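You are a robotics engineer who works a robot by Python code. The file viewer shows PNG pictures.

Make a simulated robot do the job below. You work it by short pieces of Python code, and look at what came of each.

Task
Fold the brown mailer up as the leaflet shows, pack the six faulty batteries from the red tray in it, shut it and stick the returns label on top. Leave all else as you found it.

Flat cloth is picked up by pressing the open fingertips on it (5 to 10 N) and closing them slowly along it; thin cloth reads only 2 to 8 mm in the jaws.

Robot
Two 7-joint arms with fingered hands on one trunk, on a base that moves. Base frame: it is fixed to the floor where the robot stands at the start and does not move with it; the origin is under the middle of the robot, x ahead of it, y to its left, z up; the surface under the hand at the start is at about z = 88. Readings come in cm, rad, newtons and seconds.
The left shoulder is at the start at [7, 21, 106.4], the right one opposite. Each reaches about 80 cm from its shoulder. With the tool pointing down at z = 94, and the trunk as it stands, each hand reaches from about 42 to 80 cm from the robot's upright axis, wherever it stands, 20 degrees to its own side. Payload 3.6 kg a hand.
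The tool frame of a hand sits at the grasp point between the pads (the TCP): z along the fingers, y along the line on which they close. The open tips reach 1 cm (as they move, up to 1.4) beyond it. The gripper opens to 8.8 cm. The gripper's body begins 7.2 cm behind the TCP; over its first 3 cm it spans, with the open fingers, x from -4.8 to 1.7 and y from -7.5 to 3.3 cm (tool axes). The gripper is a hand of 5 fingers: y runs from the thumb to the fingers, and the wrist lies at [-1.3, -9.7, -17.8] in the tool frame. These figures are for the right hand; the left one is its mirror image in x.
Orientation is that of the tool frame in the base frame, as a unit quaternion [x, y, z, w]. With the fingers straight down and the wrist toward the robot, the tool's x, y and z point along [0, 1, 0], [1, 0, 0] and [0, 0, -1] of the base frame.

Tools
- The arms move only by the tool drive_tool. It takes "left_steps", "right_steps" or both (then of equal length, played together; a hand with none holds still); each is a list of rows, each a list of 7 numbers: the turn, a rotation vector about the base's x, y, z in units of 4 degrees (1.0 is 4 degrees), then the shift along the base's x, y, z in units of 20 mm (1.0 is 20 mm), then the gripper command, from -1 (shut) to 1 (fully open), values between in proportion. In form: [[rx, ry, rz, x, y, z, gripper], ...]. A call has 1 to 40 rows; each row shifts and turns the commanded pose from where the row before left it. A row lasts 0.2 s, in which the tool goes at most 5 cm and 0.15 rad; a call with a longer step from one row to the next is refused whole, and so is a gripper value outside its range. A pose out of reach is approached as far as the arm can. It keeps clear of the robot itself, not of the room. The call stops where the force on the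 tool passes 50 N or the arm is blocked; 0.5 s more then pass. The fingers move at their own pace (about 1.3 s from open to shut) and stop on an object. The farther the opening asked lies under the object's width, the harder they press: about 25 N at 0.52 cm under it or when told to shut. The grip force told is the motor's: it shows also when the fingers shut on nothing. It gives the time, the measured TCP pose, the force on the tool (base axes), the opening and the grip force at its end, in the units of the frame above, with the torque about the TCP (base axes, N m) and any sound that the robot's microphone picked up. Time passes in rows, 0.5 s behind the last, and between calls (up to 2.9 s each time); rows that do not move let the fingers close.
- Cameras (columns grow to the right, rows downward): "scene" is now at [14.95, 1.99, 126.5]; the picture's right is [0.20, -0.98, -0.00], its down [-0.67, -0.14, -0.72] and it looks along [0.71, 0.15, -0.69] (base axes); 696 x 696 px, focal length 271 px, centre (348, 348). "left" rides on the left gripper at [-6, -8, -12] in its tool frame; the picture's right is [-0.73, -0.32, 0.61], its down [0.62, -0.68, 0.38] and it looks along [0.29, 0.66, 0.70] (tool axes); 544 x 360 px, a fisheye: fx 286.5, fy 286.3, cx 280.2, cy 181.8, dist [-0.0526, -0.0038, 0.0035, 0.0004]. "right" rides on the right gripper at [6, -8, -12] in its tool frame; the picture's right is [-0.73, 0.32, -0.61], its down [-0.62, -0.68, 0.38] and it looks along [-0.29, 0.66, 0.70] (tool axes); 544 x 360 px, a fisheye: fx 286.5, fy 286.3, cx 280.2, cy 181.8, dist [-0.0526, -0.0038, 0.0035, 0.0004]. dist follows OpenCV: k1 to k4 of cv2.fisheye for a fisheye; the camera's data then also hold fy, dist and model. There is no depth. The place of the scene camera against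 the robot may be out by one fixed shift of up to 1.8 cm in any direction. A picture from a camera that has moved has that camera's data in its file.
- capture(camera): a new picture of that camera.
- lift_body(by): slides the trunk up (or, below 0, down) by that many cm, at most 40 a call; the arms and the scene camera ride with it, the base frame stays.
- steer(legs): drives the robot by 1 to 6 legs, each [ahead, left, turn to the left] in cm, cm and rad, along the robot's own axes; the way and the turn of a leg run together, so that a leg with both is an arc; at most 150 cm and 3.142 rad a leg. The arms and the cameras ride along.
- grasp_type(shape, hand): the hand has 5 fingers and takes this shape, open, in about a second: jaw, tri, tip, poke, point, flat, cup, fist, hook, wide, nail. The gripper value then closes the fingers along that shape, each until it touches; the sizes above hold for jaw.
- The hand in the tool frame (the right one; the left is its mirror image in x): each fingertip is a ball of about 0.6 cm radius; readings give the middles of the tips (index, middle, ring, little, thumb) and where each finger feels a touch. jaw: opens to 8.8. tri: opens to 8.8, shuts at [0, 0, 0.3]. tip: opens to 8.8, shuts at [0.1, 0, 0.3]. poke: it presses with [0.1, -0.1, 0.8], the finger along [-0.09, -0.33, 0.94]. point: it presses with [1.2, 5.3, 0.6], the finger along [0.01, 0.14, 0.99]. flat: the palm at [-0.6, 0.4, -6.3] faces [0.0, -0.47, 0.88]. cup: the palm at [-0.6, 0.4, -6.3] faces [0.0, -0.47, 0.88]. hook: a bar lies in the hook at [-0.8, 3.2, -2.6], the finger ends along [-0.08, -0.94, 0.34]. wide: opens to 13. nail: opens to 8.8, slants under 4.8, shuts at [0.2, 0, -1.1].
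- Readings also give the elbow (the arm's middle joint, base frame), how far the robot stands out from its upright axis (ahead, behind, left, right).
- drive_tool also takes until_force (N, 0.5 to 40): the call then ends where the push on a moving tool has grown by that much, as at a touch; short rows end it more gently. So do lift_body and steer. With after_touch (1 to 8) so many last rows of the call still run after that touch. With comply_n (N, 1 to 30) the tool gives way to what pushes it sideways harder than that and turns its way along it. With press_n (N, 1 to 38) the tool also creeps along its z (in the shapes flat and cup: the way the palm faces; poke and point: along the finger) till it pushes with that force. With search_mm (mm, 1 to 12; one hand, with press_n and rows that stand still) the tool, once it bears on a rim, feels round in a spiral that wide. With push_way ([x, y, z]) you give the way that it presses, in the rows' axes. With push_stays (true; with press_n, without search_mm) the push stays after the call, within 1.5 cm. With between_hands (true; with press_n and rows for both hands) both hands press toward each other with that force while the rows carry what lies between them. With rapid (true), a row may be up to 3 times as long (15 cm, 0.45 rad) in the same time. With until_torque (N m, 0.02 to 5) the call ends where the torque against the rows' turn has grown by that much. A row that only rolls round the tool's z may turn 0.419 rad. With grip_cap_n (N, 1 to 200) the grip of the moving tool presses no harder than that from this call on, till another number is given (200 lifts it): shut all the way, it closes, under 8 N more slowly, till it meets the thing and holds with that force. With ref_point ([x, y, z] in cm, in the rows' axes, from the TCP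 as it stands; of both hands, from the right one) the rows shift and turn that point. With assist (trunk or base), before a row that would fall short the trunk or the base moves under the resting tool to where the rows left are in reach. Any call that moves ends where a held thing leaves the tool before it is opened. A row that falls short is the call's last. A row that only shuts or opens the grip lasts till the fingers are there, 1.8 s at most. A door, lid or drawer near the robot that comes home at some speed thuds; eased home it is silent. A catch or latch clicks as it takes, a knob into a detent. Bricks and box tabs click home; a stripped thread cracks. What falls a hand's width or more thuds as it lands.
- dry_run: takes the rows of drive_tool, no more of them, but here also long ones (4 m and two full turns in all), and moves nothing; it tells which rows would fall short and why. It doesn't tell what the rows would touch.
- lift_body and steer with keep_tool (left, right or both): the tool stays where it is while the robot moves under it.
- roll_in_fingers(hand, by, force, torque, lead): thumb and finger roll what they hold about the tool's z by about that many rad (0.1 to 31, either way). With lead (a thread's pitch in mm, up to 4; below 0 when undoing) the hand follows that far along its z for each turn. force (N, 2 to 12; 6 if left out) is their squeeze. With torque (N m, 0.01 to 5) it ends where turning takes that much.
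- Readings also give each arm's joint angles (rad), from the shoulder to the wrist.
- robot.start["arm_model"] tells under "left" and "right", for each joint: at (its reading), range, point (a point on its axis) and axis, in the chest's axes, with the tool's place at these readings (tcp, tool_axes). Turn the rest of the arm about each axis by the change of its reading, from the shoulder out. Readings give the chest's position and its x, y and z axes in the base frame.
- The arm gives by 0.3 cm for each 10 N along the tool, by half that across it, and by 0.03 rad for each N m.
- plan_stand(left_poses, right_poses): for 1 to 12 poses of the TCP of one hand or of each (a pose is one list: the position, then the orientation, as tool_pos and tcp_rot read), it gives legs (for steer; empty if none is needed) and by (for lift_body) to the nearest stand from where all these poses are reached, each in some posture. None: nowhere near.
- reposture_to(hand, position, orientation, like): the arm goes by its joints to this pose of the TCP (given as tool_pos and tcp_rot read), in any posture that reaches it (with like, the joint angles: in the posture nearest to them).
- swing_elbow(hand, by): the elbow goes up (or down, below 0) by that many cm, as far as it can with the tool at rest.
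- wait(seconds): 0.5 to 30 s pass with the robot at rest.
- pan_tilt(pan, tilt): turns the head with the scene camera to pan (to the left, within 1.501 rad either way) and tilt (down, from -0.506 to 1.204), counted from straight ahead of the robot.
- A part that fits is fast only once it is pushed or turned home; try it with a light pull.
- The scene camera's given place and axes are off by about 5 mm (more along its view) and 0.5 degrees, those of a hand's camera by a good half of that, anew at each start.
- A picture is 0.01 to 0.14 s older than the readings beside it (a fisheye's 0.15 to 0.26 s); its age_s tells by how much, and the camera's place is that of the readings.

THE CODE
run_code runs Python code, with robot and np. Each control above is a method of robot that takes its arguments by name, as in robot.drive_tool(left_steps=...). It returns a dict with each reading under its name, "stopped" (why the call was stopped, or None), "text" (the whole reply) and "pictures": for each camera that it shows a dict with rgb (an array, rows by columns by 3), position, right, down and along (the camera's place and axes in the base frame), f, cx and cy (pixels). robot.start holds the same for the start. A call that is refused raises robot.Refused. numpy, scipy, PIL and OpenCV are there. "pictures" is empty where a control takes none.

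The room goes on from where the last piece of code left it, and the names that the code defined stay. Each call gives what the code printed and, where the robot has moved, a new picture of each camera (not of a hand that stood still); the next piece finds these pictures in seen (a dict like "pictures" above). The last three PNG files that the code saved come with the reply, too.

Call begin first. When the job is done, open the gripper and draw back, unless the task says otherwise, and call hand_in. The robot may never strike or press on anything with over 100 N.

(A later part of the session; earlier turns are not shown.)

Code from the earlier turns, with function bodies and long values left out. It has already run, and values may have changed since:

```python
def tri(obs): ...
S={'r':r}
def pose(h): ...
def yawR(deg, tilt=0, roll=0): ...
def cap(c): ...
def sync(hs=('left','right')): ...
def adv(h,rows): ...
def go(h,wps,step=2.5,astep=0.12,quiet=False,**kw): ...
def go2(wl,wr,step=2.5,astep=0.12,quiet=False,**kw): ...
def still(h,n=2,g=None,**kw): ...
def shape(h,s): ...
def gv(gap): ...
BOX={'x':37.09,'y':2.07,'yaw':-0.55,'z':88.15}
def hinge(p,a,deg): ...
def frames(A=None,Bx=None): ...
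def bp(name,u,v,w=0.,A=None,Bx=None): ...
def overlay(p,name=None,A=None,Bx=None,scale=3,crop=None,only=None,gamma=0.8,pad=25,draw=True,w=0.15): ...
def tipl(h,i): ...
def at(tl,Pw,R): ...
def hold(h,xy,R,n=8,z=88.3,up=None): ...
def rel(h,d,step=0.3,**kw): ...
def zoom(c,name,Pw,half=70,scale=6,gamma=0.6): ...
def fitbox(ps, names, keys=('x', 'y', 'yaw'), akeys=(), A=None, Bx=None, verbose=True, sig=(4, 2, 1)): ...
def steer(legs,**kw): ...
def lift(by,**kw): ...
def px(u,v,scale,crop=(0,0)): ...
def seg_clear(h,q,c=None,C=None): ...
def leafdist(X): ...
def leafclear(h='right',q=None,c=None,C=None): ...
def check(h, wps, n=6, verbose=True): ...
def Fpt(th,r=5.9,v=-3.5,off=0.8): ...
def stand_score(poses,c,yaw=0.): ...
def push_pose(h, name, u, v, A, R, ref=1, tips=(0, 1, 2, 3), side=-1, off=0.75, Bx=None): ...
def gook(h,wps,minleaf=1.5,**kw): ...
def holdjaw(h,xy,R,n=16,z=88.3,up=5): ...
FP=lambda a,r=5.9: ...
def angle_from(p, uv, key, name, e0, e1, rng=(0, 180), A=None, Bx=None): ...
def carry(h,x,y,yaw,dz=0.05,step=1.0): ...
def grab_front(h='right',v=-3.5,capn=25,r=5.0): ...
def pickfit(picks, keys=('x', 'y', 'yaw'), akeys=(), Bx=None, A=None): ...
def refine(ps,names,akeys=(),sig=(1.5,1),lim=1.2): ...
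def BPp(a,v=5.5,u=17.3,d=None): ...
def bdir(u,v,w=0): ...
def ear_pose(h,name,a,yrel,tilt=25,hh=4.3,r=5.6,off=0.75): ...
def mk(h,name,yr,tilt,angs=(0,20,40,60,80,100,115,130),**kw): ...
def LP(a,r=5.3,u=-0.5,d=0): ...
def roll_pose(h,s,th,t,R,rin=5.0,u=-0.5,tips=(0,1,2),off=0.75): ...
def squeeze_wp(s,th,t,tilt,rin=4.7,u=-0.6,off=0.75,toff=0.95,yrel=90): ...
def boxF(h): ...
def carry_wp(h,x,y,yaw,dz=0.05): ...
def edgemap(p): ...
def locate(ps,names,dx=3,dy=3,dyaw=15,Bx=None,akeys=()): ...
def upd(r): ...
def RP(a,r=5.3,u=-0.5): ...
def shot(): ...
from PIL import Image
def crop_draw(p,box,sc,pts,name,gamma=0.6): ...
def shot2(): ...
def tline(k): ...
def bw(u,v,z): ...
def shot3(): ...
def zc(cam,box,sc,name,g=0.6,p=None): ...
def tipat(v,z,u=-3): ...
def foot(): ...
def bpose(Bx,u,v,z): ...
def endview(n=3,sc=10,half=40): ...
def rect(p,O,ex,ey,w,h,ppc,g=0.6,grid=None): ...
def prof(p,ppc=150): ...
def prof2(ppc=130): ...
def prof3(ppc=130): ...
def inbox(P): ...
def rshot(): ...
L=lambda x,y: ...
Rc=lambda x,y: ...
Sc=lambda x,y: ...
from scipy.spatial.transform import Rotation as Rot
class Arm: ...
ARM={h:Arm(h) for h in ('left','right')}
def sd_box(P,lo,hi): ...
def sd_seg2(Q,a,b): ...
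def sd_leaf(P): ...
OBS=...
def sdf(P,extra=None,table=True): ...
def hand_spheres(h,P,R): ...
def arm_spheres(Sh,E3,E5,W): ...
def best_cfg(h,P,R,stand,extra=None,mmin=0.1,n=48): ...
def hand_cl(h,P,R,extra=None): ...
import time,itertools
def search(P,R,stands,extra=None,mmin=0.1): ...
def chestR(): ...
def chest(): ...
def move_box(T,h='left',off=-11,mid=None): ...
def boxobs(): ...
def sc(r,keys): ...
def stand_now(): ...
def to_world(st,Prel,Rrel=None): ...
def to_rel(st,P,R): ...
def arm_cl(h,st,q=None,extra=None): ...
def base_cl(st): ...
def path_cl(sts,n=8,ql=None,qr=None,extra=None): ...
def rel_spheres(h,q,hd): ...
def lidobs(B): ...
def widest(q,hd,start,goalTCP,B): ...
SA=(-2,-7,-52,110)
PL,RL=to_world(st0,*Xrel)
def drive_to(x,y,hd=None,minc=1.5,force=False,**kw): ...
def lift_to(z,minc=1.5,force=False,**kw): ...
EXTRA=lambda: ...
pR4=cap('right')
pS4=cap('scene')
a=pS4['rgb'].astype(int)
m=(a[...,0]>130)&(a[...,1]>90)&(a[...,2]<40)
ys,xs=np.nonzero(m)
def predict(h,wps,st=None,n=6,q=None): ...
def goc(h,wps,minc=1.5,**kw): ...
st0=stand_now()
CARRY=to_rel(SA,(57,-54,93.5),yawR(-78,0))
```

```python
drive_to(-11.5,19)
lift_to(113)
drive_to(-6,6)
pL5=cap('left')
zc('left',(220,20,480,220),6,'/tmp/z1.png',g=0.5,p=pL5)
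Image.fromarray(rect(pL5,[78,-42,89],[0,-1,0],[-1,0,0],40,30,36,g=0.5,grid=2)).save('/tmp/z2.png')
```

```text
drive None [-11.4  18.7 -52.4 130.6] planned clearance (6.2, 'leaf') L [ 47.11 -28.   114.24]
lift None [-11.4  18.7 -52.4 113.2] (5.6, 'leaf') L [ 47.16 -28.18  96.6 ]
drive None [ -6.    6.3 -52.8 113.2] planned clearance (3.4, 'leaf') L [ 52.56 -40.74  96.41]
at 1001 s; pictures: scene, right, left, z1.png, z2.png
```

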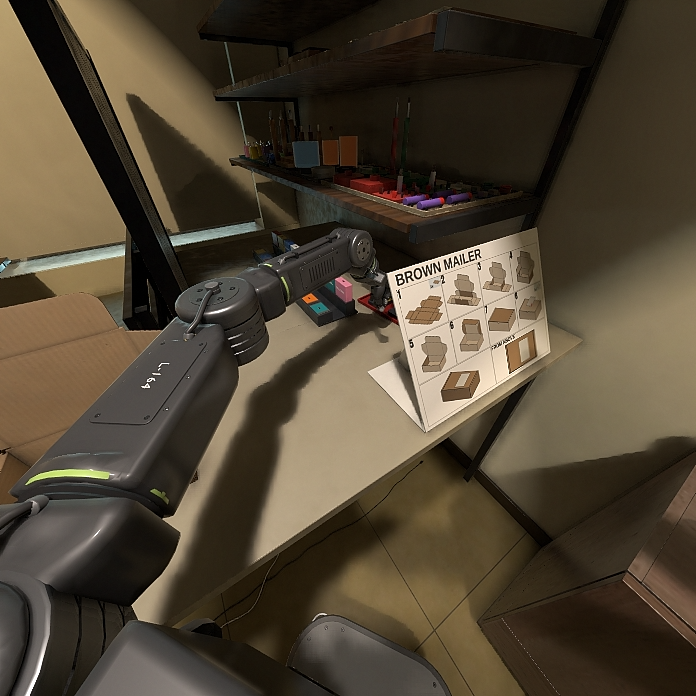

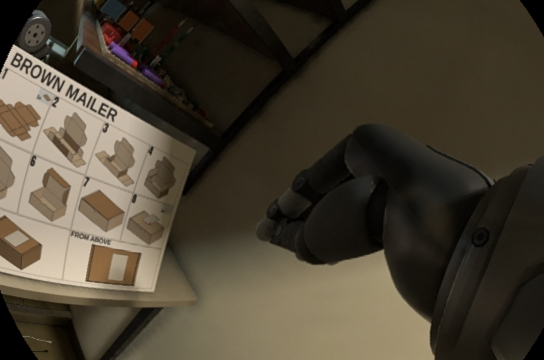

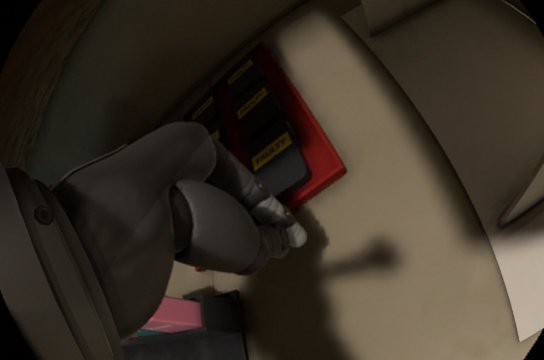

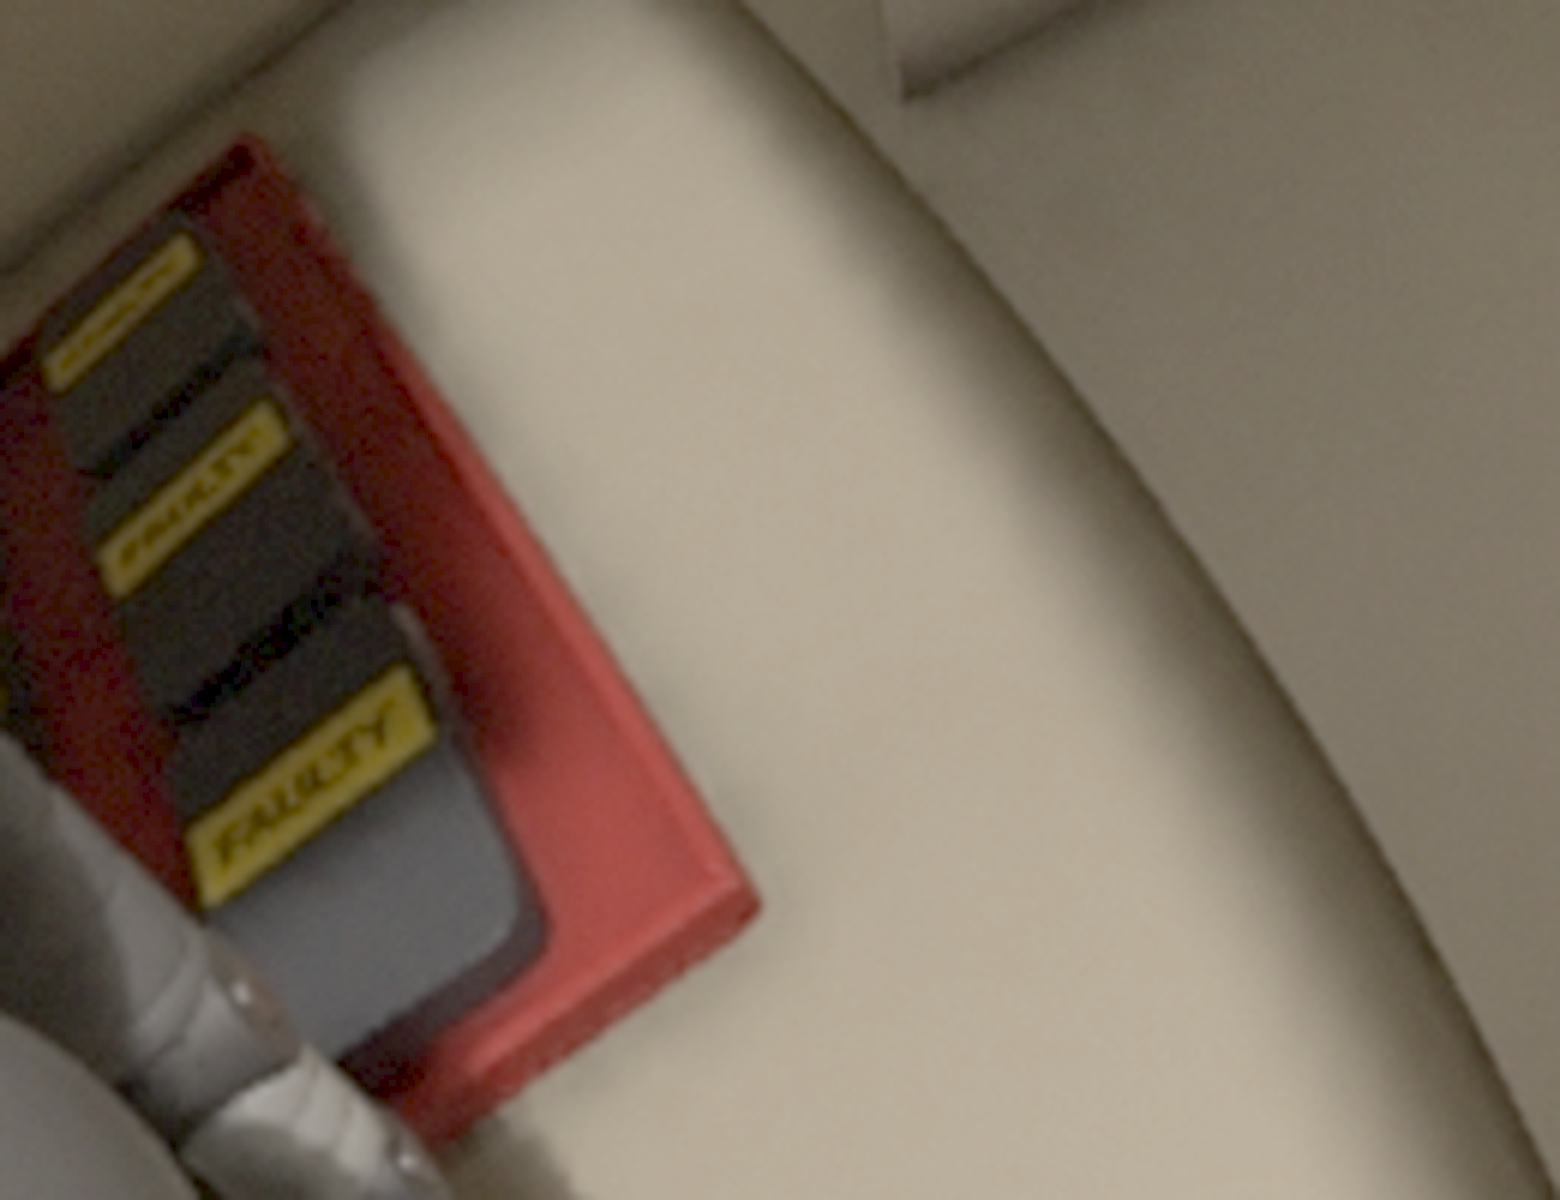

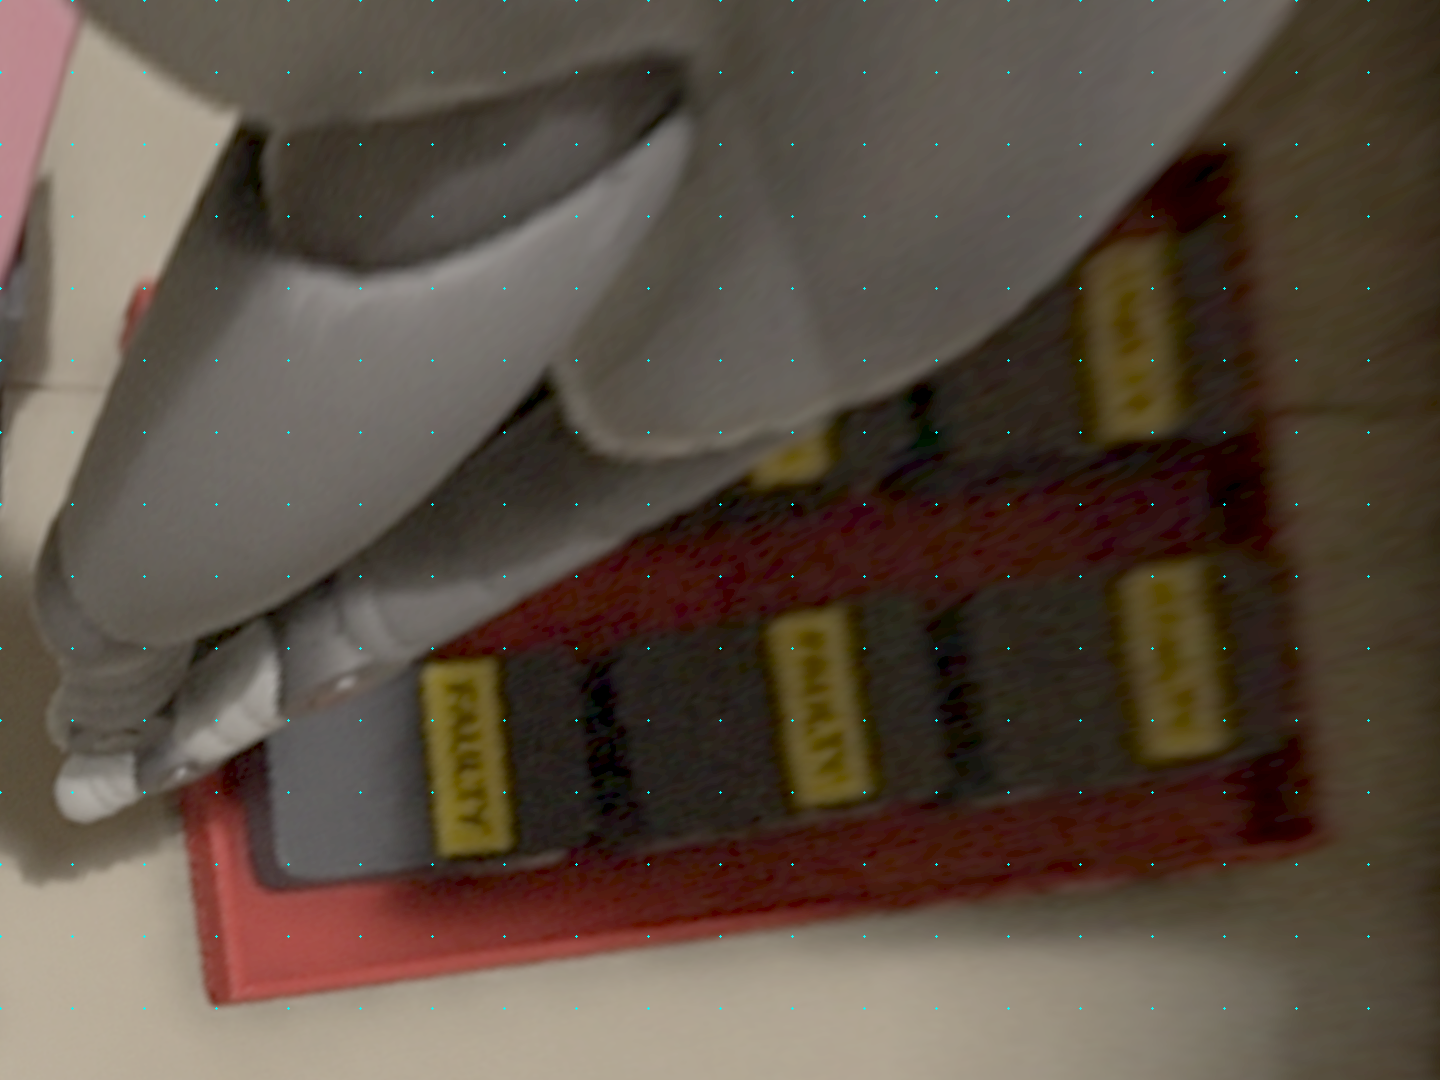

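```python
stands=list(itertools.product((-4,-1,2),(-11,-8,-5,-2),(-75,-65,-55,-45),(104,110)))
for nm,P in [('n1',(57.3,-53.5,91.3)),('f1',(66.3,-52.4,91.3)),('n2',(58.5,-63,91.3)),('f2',(67.5,-62,91.3))]:
  for yaw,tilt,roll in [(-20,0,0),(-30,0,0),(-40,0,0),(-20,3,-12),(-30,3,-12),(-10,4,-20)]:
    R=yawR(yaw,tilt,roll); P=np.array(P)
    res=search(P,R,stands,EXTRA(),0.12)
    print(nm,yaw,tilt,roll,'W',(P+R.apply([1.3,-9.7,-17.8])).round(0),'hand',round(float(hand_cl('left',P,R)[0]),1),[(round(float(r['cl']),1),r['who'],round(float(r['mg']),2),s,r['E'].round(0).tolist()) for r,s in res[:1]])
```

```text
n1 -20 0 0 W [ 49. -49. 109.] hand 1.0 [(1.3, 'brk', 0.13, (-1, -8, -45, 110), [38.0, -22.0, 108.0])]
n1 -30 0 0 W [ 50. -48. 109.] hand 1.3 [(2.0, 'brk', 0.13, (2, -5, -45, 104), [38.0, -21.0, 105.0])]
n1 -40 0 0 W [ 51. -46. 109.] hand 1.7 [(2.7, 'brk', 0.12, (-1, -2, -65, 104), [45.0, -18.0, 104.0])]
n1 -20 3 -12 W [ 49. -45. 108.] hand 2.3 [(3.9, 'brk', 0.13, (-4, -5, -55, 110), [39.0, -19.0, 102.0])]
n1 -30 3 -12 W [ 51. -44. 108.] hand 2.9 [(4.8, 'brk', 0.12, (2, -11, -45, 110), [48.0, -15.0, 102.0])]
n1 -10 4 -20 W [ 48. -44. 107.] hand 3.0 [(4.8, 'table', 0.12, (-1, -8, -45, 110), [42.0, -16.0, 101.0])]
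f1 -20 0 0 W [ 58. -48. 109.] hand 1.7 [(3.1, 'shelf', 0.13, (-4, -11, -55, 104), [40.0, -25.0, 104.0])]
f1 -30 0 0 W [ 59. -46. 109.] hand 1.7 [(3.5, 'shelf', 0.13, (2, -2, -65, 110), [41.0, -24.0, 103.0])]
f1 -40 0 0 W [ 60. -45. 109.] hand 1.7 [(3.8, 'shelf', 0.12, (-1, -5, -65, 110), [41.0, -24.0, 102.0])]
f1 -20 3 -12 W [ 58. -44. 108.] hand 1.4 [(5.0, 'shelf', 0.13, (-1, -5, -75, 110), [48.0, -17.0, 101.0])]
f1 -30 3 -12 W [ 60. -43. 108.] hand 0.8 [(5.4, 'shelf', 0.23, (2, -8, -55, 110), [49.0, -16.0, 102.0])]
f1 -10 4 -20 W [ 57. -43. 107.] hand 0.8 [(6.0, 'table', 0.14, (2, -11, -55, 110), [51.0, -15.0, 102.0])]
n2 -20 0 0 W [ 50. -58. 109.] hand 1.5 [(0.4, 'brk', 0.13, (2, -5, -75, 104), [43.0, -30.0, 108.0])]
n2 -30 0 0 W [ 51. -57. 109.] hand 1.7 [(2.1, 'brk', 0.12, (-1, -11, -65, 104), [44.0, -29.0, 106.0])]
n2 -40 0 0 W [ 52. -56. 109.] hand 1.7 [(2.9, 'brk', 0.14, (2, -11, -55, 104), [42.0, -29.0, 104.0])]
n2 -20 3 -12 W [ 50. -55. 108.] hand 2.7 [(3.6, 'brk', 0.12, (-1, -8, -65, 104), [42.0, -27.0, 102.0])]
n2 -30 3 -12 W [ 52. -53. 108.] hand 2.9 [(4.5, 'brk', 0.15, (2, -8, -65, 110), [45.0, -26.0, 101.0])]
n2 -10 4 -20 W [ 49. -54. 107.] hand 3.3 [(4.4, 'brk', 0.12, (2, -5, -65, 104), [44.0, -26.0, 102.0])]
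f2 -20 0 0 W [ 59. -57. 109.] hand 1.7 [(2.1, 'shelf', 0.13, (2, -11, -75, 110), [49.0, -30.0, 108.0])]
f2 -30 0 0 W [ 60. -56. 109.] hand 1.7 [(3.1, 'shelf', 0.13, (2, -8, -75, 104), [46.0, -31.0, 104.0])]
f2 -40 0 0 W [ 61. -55. 109.] hand 1.7 [(3.5, 'shelf', 0.13, (2, -8, -75, 104), [46.0, -31.0, 102.0])]
f2 -20 3 -12 W [ 59. -54. 108.] hand 2.9 [(4.5, 'shelf', 0.16, (2, -8, -75, 110), [47.0, -28.0, 102.0])]
f2 -30 3 -12 W [ 61. -52. 108.] hand 2.9 [(4.6, 'shelf', 0.23, (2, -8, -75, 110), [48.0, -27.0, 102.0])]
f2 -10 4 -20 W [ 58. -53. 107.] hand 3.9 [(5.2, 'shelf', 0.26, (2, -5, -75, 110), [45.0, -27.0, 103.0])]
at 1001 s; pictures: none, as the robot has not moved
```

```python
ims=[]
for s_ in ('tri','tip','jaw'):
    shape('left',s_); still('left',3,gv(7.6)); print(s_,tline('left_fingertips'))
    ims.append(zc('left',(100,60,420,340),2,None,g=0.5))
    still('left',3,gv(5.8)); print(s_,tline('left_fingertips'))
Image.fromarray(np.hstack(ims)).save('/tmp/z1.png')
stands=list(itertools.product((2,4.5),(-12,-9,-6),(-85,-78,-70,-62),(102,106,110)))
for nm,P in [('n3',(59.7,-71.5,89.3)),('f3',(68.7,-70.5,89.3))]:
  for yaw,tilt,roll in [(-20,3,-12),(-20,3,-25),(-10,3,-40),(-20,3,-40),(-30,3,-40),(-15,3,-55)]:
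    R=yawR(yaw,tilt,roll); P=np.array(P)
    res=search(P,R,stands,EXTRA(),0.12)
    print(nm,yaw,tilt,roll,'W',(P+R.apply([1.3,-9.7,-17.8])).round(0),'hand',round(float(hand_cl('left',P,R)[0]),1),[(round(float(r['cl']),1),r['who'],round(float(r['mg']),2),s,r['E'].round(0).tolist()) for r,s in res[:1]])
```

```text
L [ 52.66 -40.68  96.43] err [0.1  0.06 0.02] 0.00 F [0.0, 0.2, 0.2] gap 7.93 gf 0.0 mg 0.45 
tri left_fingertips: [[-0.71, 4.43, 0.43], [0.71, 4.5, 0.36], [1.95, -0.61, -4.71], [3.1, -0.73, -5.25], [-0.04, -4.38, 0.37]]
  L [ 52.66 -40.67  96.42] err [0.1  0.07 0.01] 0.00 F [0.1, -0.7, -0.6] gap 5.89 gf 0.0 mg 0.45 
tri left_fingertips: [[-0.72, 3.5, 0.29], [0.84, 3.48, 0.42], [2.03, -0.66, -4.66], [3.1, -0.73, -5.25], [-0.01, -3.61, 0.34]]
  L [ 52.66 -40.67  96.42] err [0.1  0.07 0.01] 0.00 F [0.8, -0.6, 1.4] gap 7.47 gf 0.0 mg 0.45 
tip left_fingertips: [[-0.02, 4.43, 0.32], [0.74, -0.29, -3.9], [2.07, -0.59, -4.75], [3.12, -0.71, -5.25], [-0.01, -4.36, 0.25]]
  L [ 52.66 -40.68  96.42] err [0.1  0.06 0.01] 0.00 F [1.1, -0.4, -0.5] gap 5.86 gf 0.0 mg 0.45 
tip left_fingertips: [[-0.02, 3.45, 0.34], [0.74, -0.29, -3.9], [2.07, -0.59, -4.75], [3.12, -0.71, -5.25], [0.01, -3.48, 0.34]]
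  L [ 52.66 -40.67  96.42] err [0.1  0.07 0.01] 0.00 F [-0.9, -0.7, -0.1] gap 7.41 gf 0.1 mg 0.45 
jaw left_fingertips: [[-0.52, 4.44, 0.35], [0.91, 4.34, 0.36], [2.3, 4.48, -0.01], [3.54, 4.42, -1.4], [-0.02, -4.52, 0.16]]
  L [ 52.66 -40.68  96.42] err [0.1  0.06 0.01] 0.00 F [0.6, 0.4, 0.4] gap 5.97 gf 0.0 mg 0.45 
jaw left_fingertips: [[-0.5, 3.4, 0.42], [0.89, 3.56, 0.41], [2.34, 3.48, 0.01], [3.52, 3.56, -1.1], [-0.02, -3.49, 0.23]]
n3 -20 3 -12 W [ 51. -63. 106.] hand 4.9 [(2.7, 'leaf', 0.15, (4.5, -12, -78, 102), [50.0, -34.0, 104.0])]
n3 -20 3 -25 W [ 53. -60. 104.] hand 6.4 [(5.6, 'leaf', 0.32, (4.5, -9, -78, 102), [50.0, -31.0, 102.0])]
n3 -10 3 -40 W [ 52. -57. 102.] hand 8.6 [(6.5, 'table', 0.53, (4.5, -12, -62, 102), [49.0, -28.0, 103.0])]
n3 -20 3 -40 W [ 54. -56. 102.] hand 9.2 [(6.8, 'leaf', 0.65, (4.5, -12, -62, 106), [50.0, -27.0, 104.0])]
n3 -30 3 -40 W [ 57. -56. 102.] hand 9.2 [(6.4, 'rack2', 0.51, (4.5, -9, -62, 102), [46.0, -28.0, 102.0])]
n3 -15 3 -55 W [ 54. -54.  98.] hand 9.5 [(6.4, 'rack2', 0.44, (4.5, -12, -62, 102), [51.0, -26.0, 106.0])]
f3 -20 3 -12 W [ 60. -62. 106.] hand 4.9 [(2.0, 'leaf', 0.32, (4.5, -12, -78, 102), [49.0, -36.0, 103.0])]
f3 -20 3 -25 W [ 62. -59. 104.] hand 6.4 [(4.1, 'leaf', 0.47, (4.5, -12, -70, 102), [48.0, -33.0, 102.0])]
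f3 -10 3 -40 W [ 61. -56. 102.] hand 9.2 [(4.7, 'rack2', 0.45, (4.5, -12, -62, 102), [47.0, -31.0, 103.0])]
f3 -20 3 -40 W [ 63. -55. 102.] hand 7.7 [(3.8, 'rack2', 0.25, (4.5, -12, -62, 102), [46.0, -32.0, 103.0])]
f3 -30 3 -40 W [ 66. -55. 102.] hand 6.9 [(2.5, 'rack2', 0.35, (4.5, -12, -78, 110), [53.0, -30.0, 110.0])]
f3 -15 3 -55 W [ 63. -53.  98.] hand 5.3 [(2.7, 'rack2', 0.29, (2, -6, -78, 106), [45.0, -30.0, 100.0])]
at 1013 s; pictures: scene, left, z1.png
```

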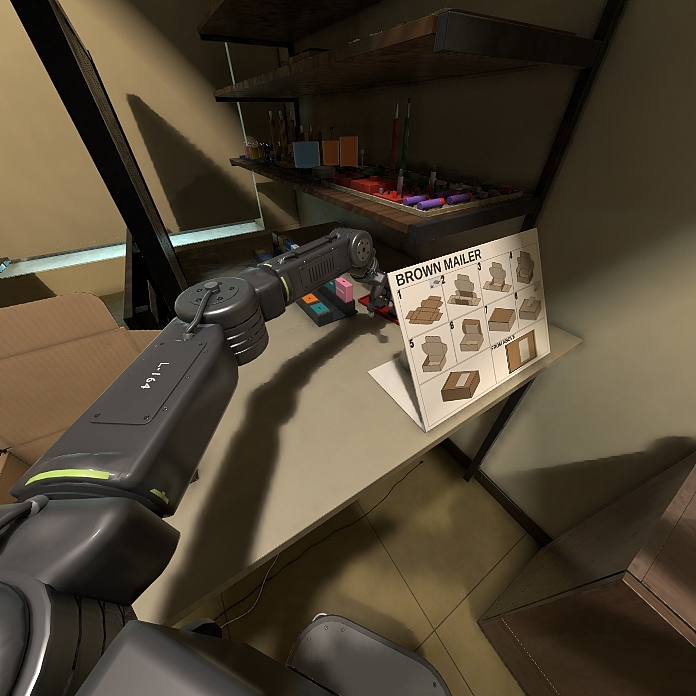

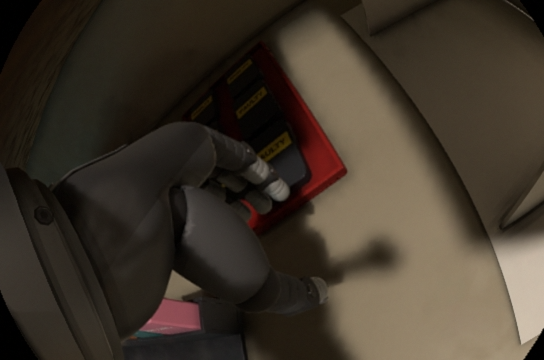

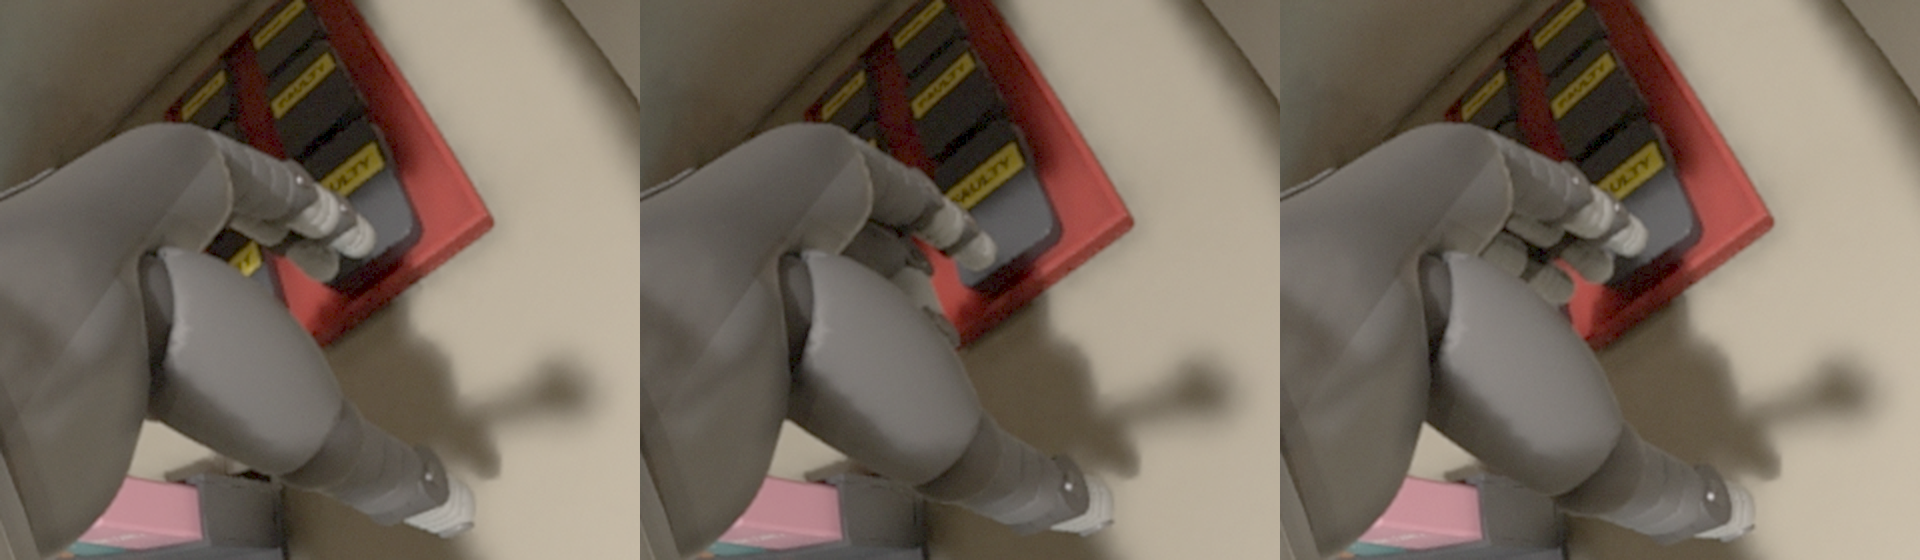

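```python
shape('left','tri'); still('left',3,gv(8.2)); print(tline('left_fingertips'))
HD=-66
drive_to(-11.5,19); drive_to(-11,39); drive_to(-11,39,HD)
S1=(-3,-3,HD,108)
RG=yawR(-18,2,-15)
CARRY=to_rel(S1,(56.75,-53.8,92),RG); print(CARRY[0])
st0=stand_now(); print(to_world(st0,*CARRY)[0])
print(predict('left',[to_world(st0,*CARRY)]))
print(best_cfg('left',np.array((56.75,-53.8,92)),RG,S1,EXTRA(),0.12,120))
```

```text
L [ 52.66 -40.68  96.42] err [0.1  0.06 0.01] 0.00 F [0.1, 0.1, -0.4] gap 7.95 gf 0.1 mg 0.45 
left_fingertips: [[-0.75, 4.67, 0.28], [0.7, 4.68, 0.34], [2.12, -0.58, -4.59], [3.03, -0.67, -5.22], [-0.06, -4.7, 0.2]]
drive None [-11.8  19.  -52.7 113.2] planned clearance (3.3, 'leaf') L [ 47.12 -28.01  96.62]
drive None [-11.1  39.  -52.5 113.3] planned clearance (2.1, 'wing') L [47.91 -8.04 96.5 ]
drive None [-11.3  38.6 -65.9 113.3] planned clearance (3.2, 'wing') L [ 35.47 -20.46  96.48]
[ 70.71  33.92 -16.  ]
[ 48.57 -12.07  97.29]
[((5.1, 'lid'), 0.28, [37.0, 26.0, 115.0])]
{'cl': np.float64(2.869544930428159), 'who': 'brk', 'mg': np.float64(0.1336308785556921), 'q': array([ 1.4 ,  0.7 , -1.23,  1.13,  0.78, -1.28,  1.36]), 'E': array([ 45.26, -16.28, 104.77])}
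at 1020 s; pictures: scene, right, left
```

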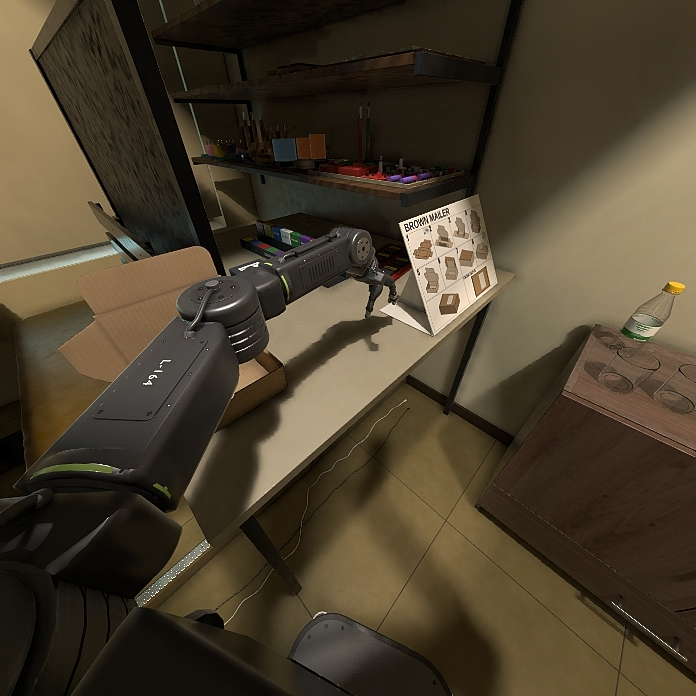

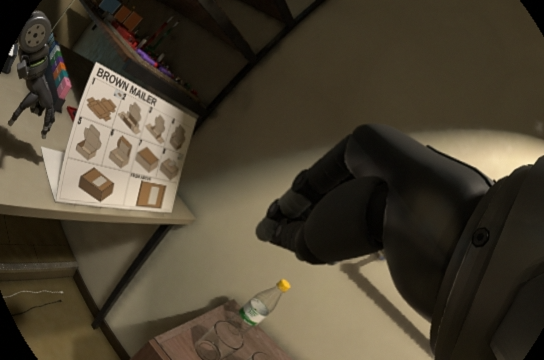

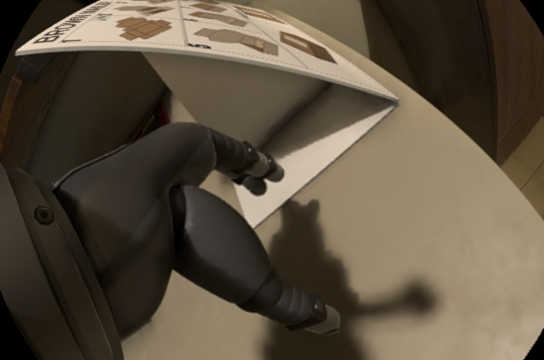

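```python
goc('left',[(*to_world(st0,*CARRY),gv(8.2))],step=1.5,astep=0.1)
print(tline('left_joint'),'elbow at S1',to_world(S1,to_rel(stand_now(),S['r']['left_elbow'],RL)[0]))
path_cl([None,(-9,22,HD,113),(-9,22,HD,108),(-3,6,HD,108),S1,(-3,-3,HD,105.3)],extra=EXTRA())
```

```text
L [ 48.53 -12.17  97.36] err [-0.04 -0.1   0.07] 0.00 F [-0.5, -0.4, -0.8] gap 7.95 gf 0.1 mg 0.28 
   planned ((5.1, 'lid'), 0.28, [37.0, 26.0, 115.0]) now (5.1, 'lid') elbow [37.94, 25.73, 115.55]
left_joint angles: [1.693, 0.723, -1.758, 1.168, 1.056, -1.129, 1.525] elbow at S1 [ 46.2  -15.98 110.55]
  -> [ -9.  22. -66. 113.] L (1.5, 'leaf') R (33.5, 'glasses') base 6.8 14.5
  -> [ -9.  22. -66. 108.] L (1.8, 'leaf') R (29.0, 'glasses') base 8.3 14.5
  -> [ -3.   6. -66. 108.] L (0.6, 'wing') R (22.6, 'bottle') base 8.4 8.5
  -> [ -3.  -3. -66. 108.] L (0.7, 'brk') R (18.2, 'glasses') base 12.3 8.5
  -> [ -3.   -3.  -66.  105.3] L (1.0, 'brk') R (15.7, 'bottle') base 12.7 8.5
at 1024 s; pictures: scene, left
```

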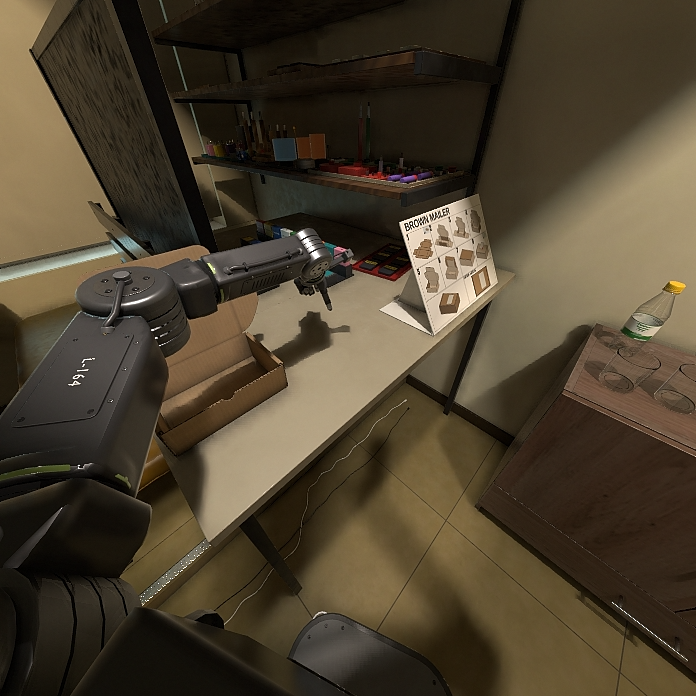

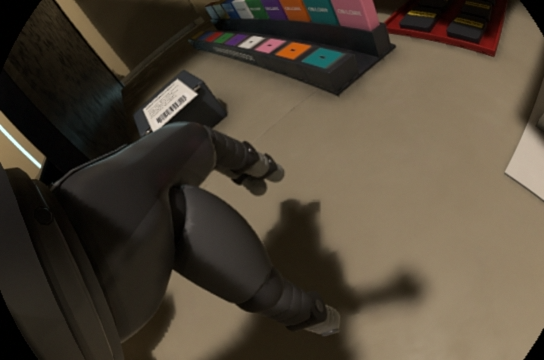

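```python
import inspect
print(stand_now()); print(pose('left')); print(pose('right'))
print(OBS if not isinstance(OBS,dict) else list(OBS.items()))
print(S['r']['text'])
```

```text
(-11.28, 38.62, np.float64(-65.89014644004466), 113.0)
(array([ 48.53, -12.17,  97.36]), Rotation.from_matrix(array([[ 0.3 ,  0.95, -0.05],
                            [ 0.92, -0.3 , -0.26],
                            [-0.26,  0.04, -0.97]])))
(array([-14.67, -15.61, 123.2 ]), Rotation.from_matrix(array([[ 0.83,  0.43,  0.36],
                            [ 0.56, -0.64, -0.53],
                            [-0.  ,  0.64, -0.77]])))
[('shelf', ((44.8, -86, 115.8), (190, -42, 118))), ('brk', ((44.7, -86, 114.8), (46.8, -42, 118))), ('items', ((47, -86, 118), (190, -46, 124))), ('shelf2', ((44.7, -86, 136), (190, -42, 146))), ('rack', ((65, -43, 80), (130, -29, 91.5))), ('rack2', ((65, -43, 80), (130, -37, 98.8))), ('wall', ((-200, -100, 0), (200, -85, 300))), ('part', ((70, -1.5, 80), (200, 14, 190))), ('stand', ((78, -21, 80), (92, -5, 96))), ('side', ((-130, -90, 0), (-7.5, -42, 79))), ('leg', ((23, 26, 0), (30, 32, 86))), ('bottle', ((-21, -75, 77), (-11, -65, 103.5))), ('glasses', ((-33, -62, 77), (-10, -48, 95))), ('rail', ((-150, -85, 105), (-45, -74, 128))), ('spray', ((-100, -80, 77), (-70, -60, 104)))]
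clock: 1023.9
left_tool_pos: [48.53, -12.17, 97.36]
left_tcp_rot: [0.802, 0.583, -0.095, 0.091]
left_wrist_force: [-0.5, -0.4, -0.8]
left_wrist_torque: [0.01, 0.01, -0.01]
left_finger_gap: 7.95
left_grip_force: 0.1
left_shape: tri
left_fingertips: [[-0.75, 4.67, 0.28], [0.7, 4.68, 0.34], [2.12, -0.58, -4.59], [3.03, -0.67, -5.22], [-0.06, -4.7, 0.2]]
left_joint angles: [1.693, 0.723, -1.758, 1.168, 1.056, -1.129, 1.525]
left_elbow: [37.94, 25.73, 115.55]
right_tool_pos: [-14.67, -15.61, 123.2]
right_tcp_rot: [0.899, 0.274, 0.099, 0.327]
right_wrist_force: [-0.5, -0.8, 0.3]
right_wrist_torque: [-0.02, 0.02, 0.04]
right_finger_gap: 0.0
right_grip_force: 11.7
right_shape: jaw
right_fingertips: [[0.49, -0.1, 0.25], [-0.92, 0.49, 0.38], [-2.35, 0.3, -0.02], [-3.64, 0.4, -1.0], [-0.32, 0.17, 0.02]]
right_joint angles: [2.279, 1.407, -1.614, 2.292, 1.121, -1.018, 0.916]
right_elbow: [-51.77, 6.17, 118.15]
left joints allow a turn about the tool's z of: [1.745, -0.698]
trunk travel left (down, up): [-66.8, 27.2]
robot x, y, heading: [-11.28, 38.62, -1.15]
stands out: [75.6, 26.7, 45.9, 57.4]
chest position: [-10.89, 38.66, 113.0]
chest axes: [[0.409, -0.9126, -0.0027], [0.9126, 0.409, 0.0003], [0.0008, -0.0026, 1.0]]
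head pan, tilt: [0.351, 0.702]
at 1024 s; pictures: none, as the robot has not moved
```

```python
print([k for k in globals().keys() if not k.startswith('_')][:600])
ps=cap('scene'); pl=cap('left')
from PIL import Image
Image.fromarray(ps['rgb']).save('a.png'); Image.fromarray(pl['rgb']).save('b.png')
```

```text
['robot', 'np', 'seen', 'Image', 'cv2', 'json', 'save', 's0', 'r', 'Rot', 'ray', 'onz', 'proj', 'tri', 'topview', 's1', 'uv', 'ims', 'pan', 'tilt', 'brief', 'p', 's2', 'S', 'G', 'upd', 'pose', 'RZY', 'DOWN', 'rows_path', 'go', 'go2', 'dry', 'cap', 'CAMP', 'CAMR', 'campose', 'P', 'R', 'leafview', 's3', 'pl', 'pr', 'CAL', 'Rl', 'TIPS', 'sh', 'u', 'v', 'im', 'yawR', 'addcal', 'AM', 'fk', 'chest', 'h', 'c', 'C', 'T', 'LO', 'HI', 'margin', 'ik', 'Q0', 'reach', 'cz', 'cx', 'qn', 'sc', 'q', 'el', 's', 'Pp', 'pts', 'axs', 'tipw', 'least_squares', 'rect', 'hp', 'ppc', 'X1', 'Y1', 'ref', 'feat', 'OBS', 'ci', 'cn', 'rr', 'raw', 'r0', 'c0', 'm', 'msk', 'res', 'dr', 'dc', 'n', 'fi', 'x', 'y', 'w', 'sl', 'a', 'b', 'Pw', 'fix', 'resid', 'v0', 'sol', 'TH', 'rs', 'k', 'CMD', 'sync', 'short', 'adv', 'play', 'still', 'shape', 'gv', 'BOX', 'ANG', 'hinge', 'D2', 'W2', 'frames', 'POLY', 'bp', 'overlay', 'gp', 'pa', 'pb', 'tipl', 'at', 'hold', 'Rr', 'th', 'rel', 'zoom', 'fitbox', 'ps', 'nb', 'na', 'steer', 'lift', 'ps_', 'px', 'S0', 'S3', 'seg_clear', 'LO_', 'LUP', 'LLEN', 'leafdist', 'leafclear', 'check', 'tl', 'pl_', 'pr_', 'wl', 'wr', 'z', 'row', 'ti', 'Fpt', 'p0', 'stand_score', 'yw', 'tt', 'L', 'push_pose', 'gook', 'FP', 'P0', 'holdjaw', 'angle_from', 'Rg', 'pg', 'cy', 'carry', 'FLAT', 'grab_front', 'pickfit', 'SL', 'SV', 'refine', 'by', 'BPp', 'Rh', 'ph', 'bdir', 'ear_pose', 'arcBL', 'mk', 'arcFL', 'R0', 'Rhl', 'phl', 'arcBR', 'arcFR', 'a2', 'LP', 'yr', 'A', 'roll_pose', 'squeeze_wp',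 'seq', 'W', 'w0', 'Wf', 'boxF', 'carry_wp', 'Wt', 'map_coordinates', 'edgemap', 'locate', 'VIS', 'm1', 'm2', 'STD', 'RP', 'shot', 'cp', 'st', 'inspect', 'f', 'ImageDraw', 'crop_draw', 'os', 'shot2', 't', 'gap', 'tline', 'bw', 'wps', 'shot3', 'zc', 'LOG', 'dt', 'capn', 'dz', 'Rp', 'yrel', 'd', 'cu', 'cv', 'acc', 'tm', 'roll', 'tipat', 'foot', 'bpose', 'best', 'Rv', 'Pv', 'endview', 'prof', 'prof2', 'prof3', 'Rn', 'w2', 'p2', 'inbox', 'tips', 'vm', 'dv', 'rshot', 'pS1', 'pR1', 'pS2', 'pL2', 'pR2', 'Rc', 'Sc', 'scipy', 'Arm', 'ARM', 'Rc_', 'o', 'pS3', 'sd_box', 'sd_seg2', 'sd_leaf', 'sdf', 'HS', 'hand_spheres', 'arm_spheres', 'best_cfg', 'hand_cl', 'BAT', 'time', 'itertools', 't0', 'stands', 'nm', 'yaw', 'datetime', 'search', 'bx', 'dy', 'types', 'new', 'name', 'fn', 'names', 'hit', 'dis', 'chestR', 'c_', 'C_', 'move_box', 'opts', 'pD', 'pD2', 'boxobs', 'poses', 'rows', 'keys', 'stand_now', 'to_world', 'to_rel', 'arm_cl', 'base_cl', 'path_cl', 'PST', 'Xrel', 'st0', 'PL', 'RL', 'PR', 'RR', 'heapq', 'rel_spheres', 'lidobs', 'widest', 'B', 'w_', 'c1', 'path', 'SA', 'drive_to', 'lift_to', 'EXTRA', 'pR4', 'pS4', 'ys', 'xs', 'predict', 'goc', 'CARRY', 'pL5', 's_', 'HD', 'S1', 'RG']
at 1024 s; pictures: a.png, b.png
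```

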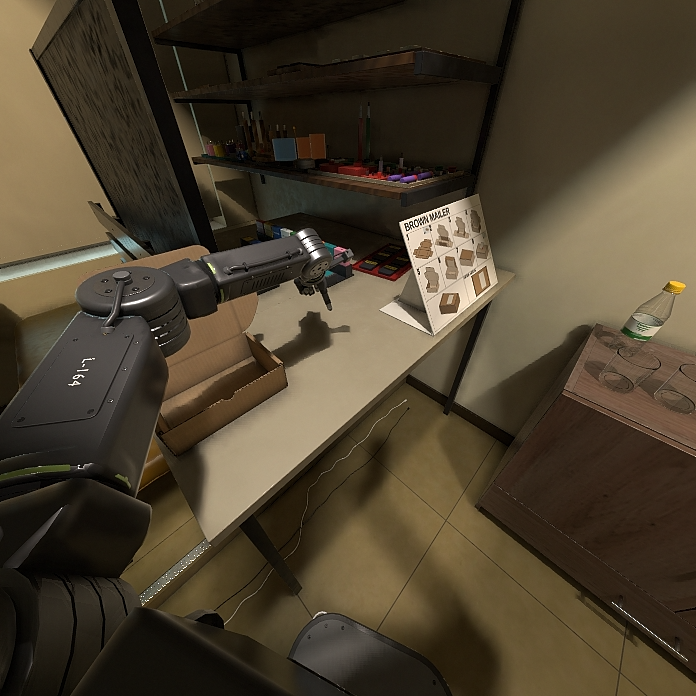

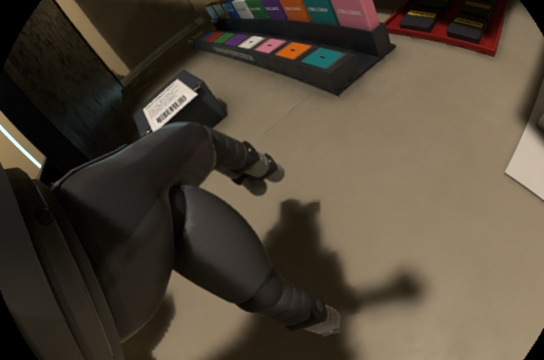

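```python
st=stand_now(); print(st,S1,CARRY)
ql=np.array(S['r']['left_joint angles']); 
print(arm_cl('left',st,ql,EXTRA()))
print(path_cl([None,(-9,22,HD,113),(-9,22,HD,108),(-3,6,HD,108),S1],extra=EXTRA()))
print(best_cfg('left',np.array([56.75,-53.8,92]),RG,S1,EXTRA()))
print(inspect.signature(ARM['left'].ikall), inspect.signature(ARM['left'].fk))
import dis
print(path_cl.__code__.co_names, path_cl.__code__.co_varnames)
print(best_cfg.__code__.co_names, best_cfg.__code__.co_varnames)
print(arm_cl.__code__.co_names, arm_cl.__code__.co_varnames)
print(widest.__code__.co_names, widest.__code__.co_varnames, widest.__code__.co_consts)
print(lidobs(BOX))
```

```text
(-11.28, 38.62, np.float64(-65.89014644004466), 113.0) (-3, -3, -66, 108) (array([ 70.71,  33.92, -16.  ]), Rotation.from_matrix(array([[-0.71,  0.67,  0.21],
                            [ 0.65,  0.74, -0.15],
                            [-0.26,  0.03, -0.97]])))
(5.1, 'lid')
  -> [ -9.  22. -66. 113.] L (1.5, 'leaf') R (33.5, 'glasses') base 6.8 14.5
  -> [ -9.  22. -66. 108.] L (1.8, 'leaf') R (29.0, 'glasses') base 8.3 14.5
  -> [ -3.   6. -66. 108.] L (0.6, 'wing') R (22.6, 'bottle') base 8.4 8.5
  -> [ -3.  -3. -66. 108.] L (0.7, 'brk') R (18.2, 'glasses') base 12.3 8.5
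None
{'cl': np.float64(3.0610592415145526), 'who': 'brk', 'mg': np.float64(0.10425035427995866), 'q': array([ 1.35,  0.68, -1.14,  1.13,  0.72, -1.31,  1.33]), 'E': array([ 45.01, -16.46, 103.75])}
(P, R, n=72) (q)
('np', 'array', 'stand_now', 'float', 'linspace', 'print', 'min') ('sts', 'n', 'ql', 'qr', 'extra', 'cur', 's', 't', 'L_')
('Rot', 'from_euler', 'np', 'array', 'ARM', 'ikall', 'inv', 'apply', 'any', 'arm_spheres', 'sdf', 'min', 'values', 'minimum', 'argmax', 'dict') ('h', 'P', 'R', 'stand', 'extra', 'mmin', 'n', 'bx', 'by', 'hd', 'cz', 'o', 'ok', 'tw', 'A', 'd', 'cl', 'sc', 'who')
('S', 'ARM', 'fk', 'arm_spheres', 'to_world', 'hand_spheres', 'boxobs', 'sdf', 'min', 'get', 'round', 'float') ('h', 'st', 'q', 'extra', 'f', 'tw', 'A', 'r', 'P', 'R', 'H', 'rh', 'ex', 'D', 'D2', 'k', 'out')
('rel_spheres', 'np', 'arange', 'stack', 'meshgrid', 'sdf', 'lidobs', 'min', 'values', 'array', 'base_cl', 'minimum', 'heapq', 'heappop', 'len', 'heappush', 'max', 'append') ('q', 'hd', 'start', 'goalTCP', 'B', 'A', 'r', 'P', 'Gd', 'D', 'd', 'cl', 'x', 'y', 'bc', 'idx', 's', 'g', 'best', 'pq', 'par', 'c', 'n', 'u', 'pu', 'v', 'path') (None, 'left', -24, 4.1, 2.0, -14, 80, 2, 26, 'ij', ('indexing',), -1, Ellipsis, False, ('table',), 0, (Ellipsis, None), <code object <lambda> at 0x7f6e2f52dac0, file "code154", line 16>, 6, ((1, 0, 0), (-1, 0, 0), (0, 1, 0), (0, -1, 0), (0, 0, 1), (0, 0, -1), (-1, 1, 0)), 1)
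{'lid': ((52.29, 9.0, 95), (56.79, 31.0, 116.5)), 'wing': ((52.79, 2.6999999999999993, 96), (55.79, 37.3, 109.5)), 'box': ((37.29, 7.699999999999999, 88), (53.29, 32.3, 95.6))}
at 1024 s; pictures: none, as the robot has not moved
```

```python
Prel,Rrel=to_rel(st,*pose('left'))
print(Prel)
o=ARM['left'].ikall(Prel,Rrel)
print(type(o), o.keys() if isinstance(o,dict) else len(o))
for k in (o.keys() if isinstance(o,dict) else []): print(k,np.shape(o[k]))
```

```text
[ 70.79  33.85 -15.64]
<class 'dict'> dict_keys(['Q', 'mg', 'E', 'E3', 'E5', 'W', 'S'])
Q (288, 7)
mg (288,)
E (288, 3)
E3 (288, 3)
E5 (288, 3)
W (3,)
S (3,)
at 1024 s; pictures: none, as the robot has not moved
```

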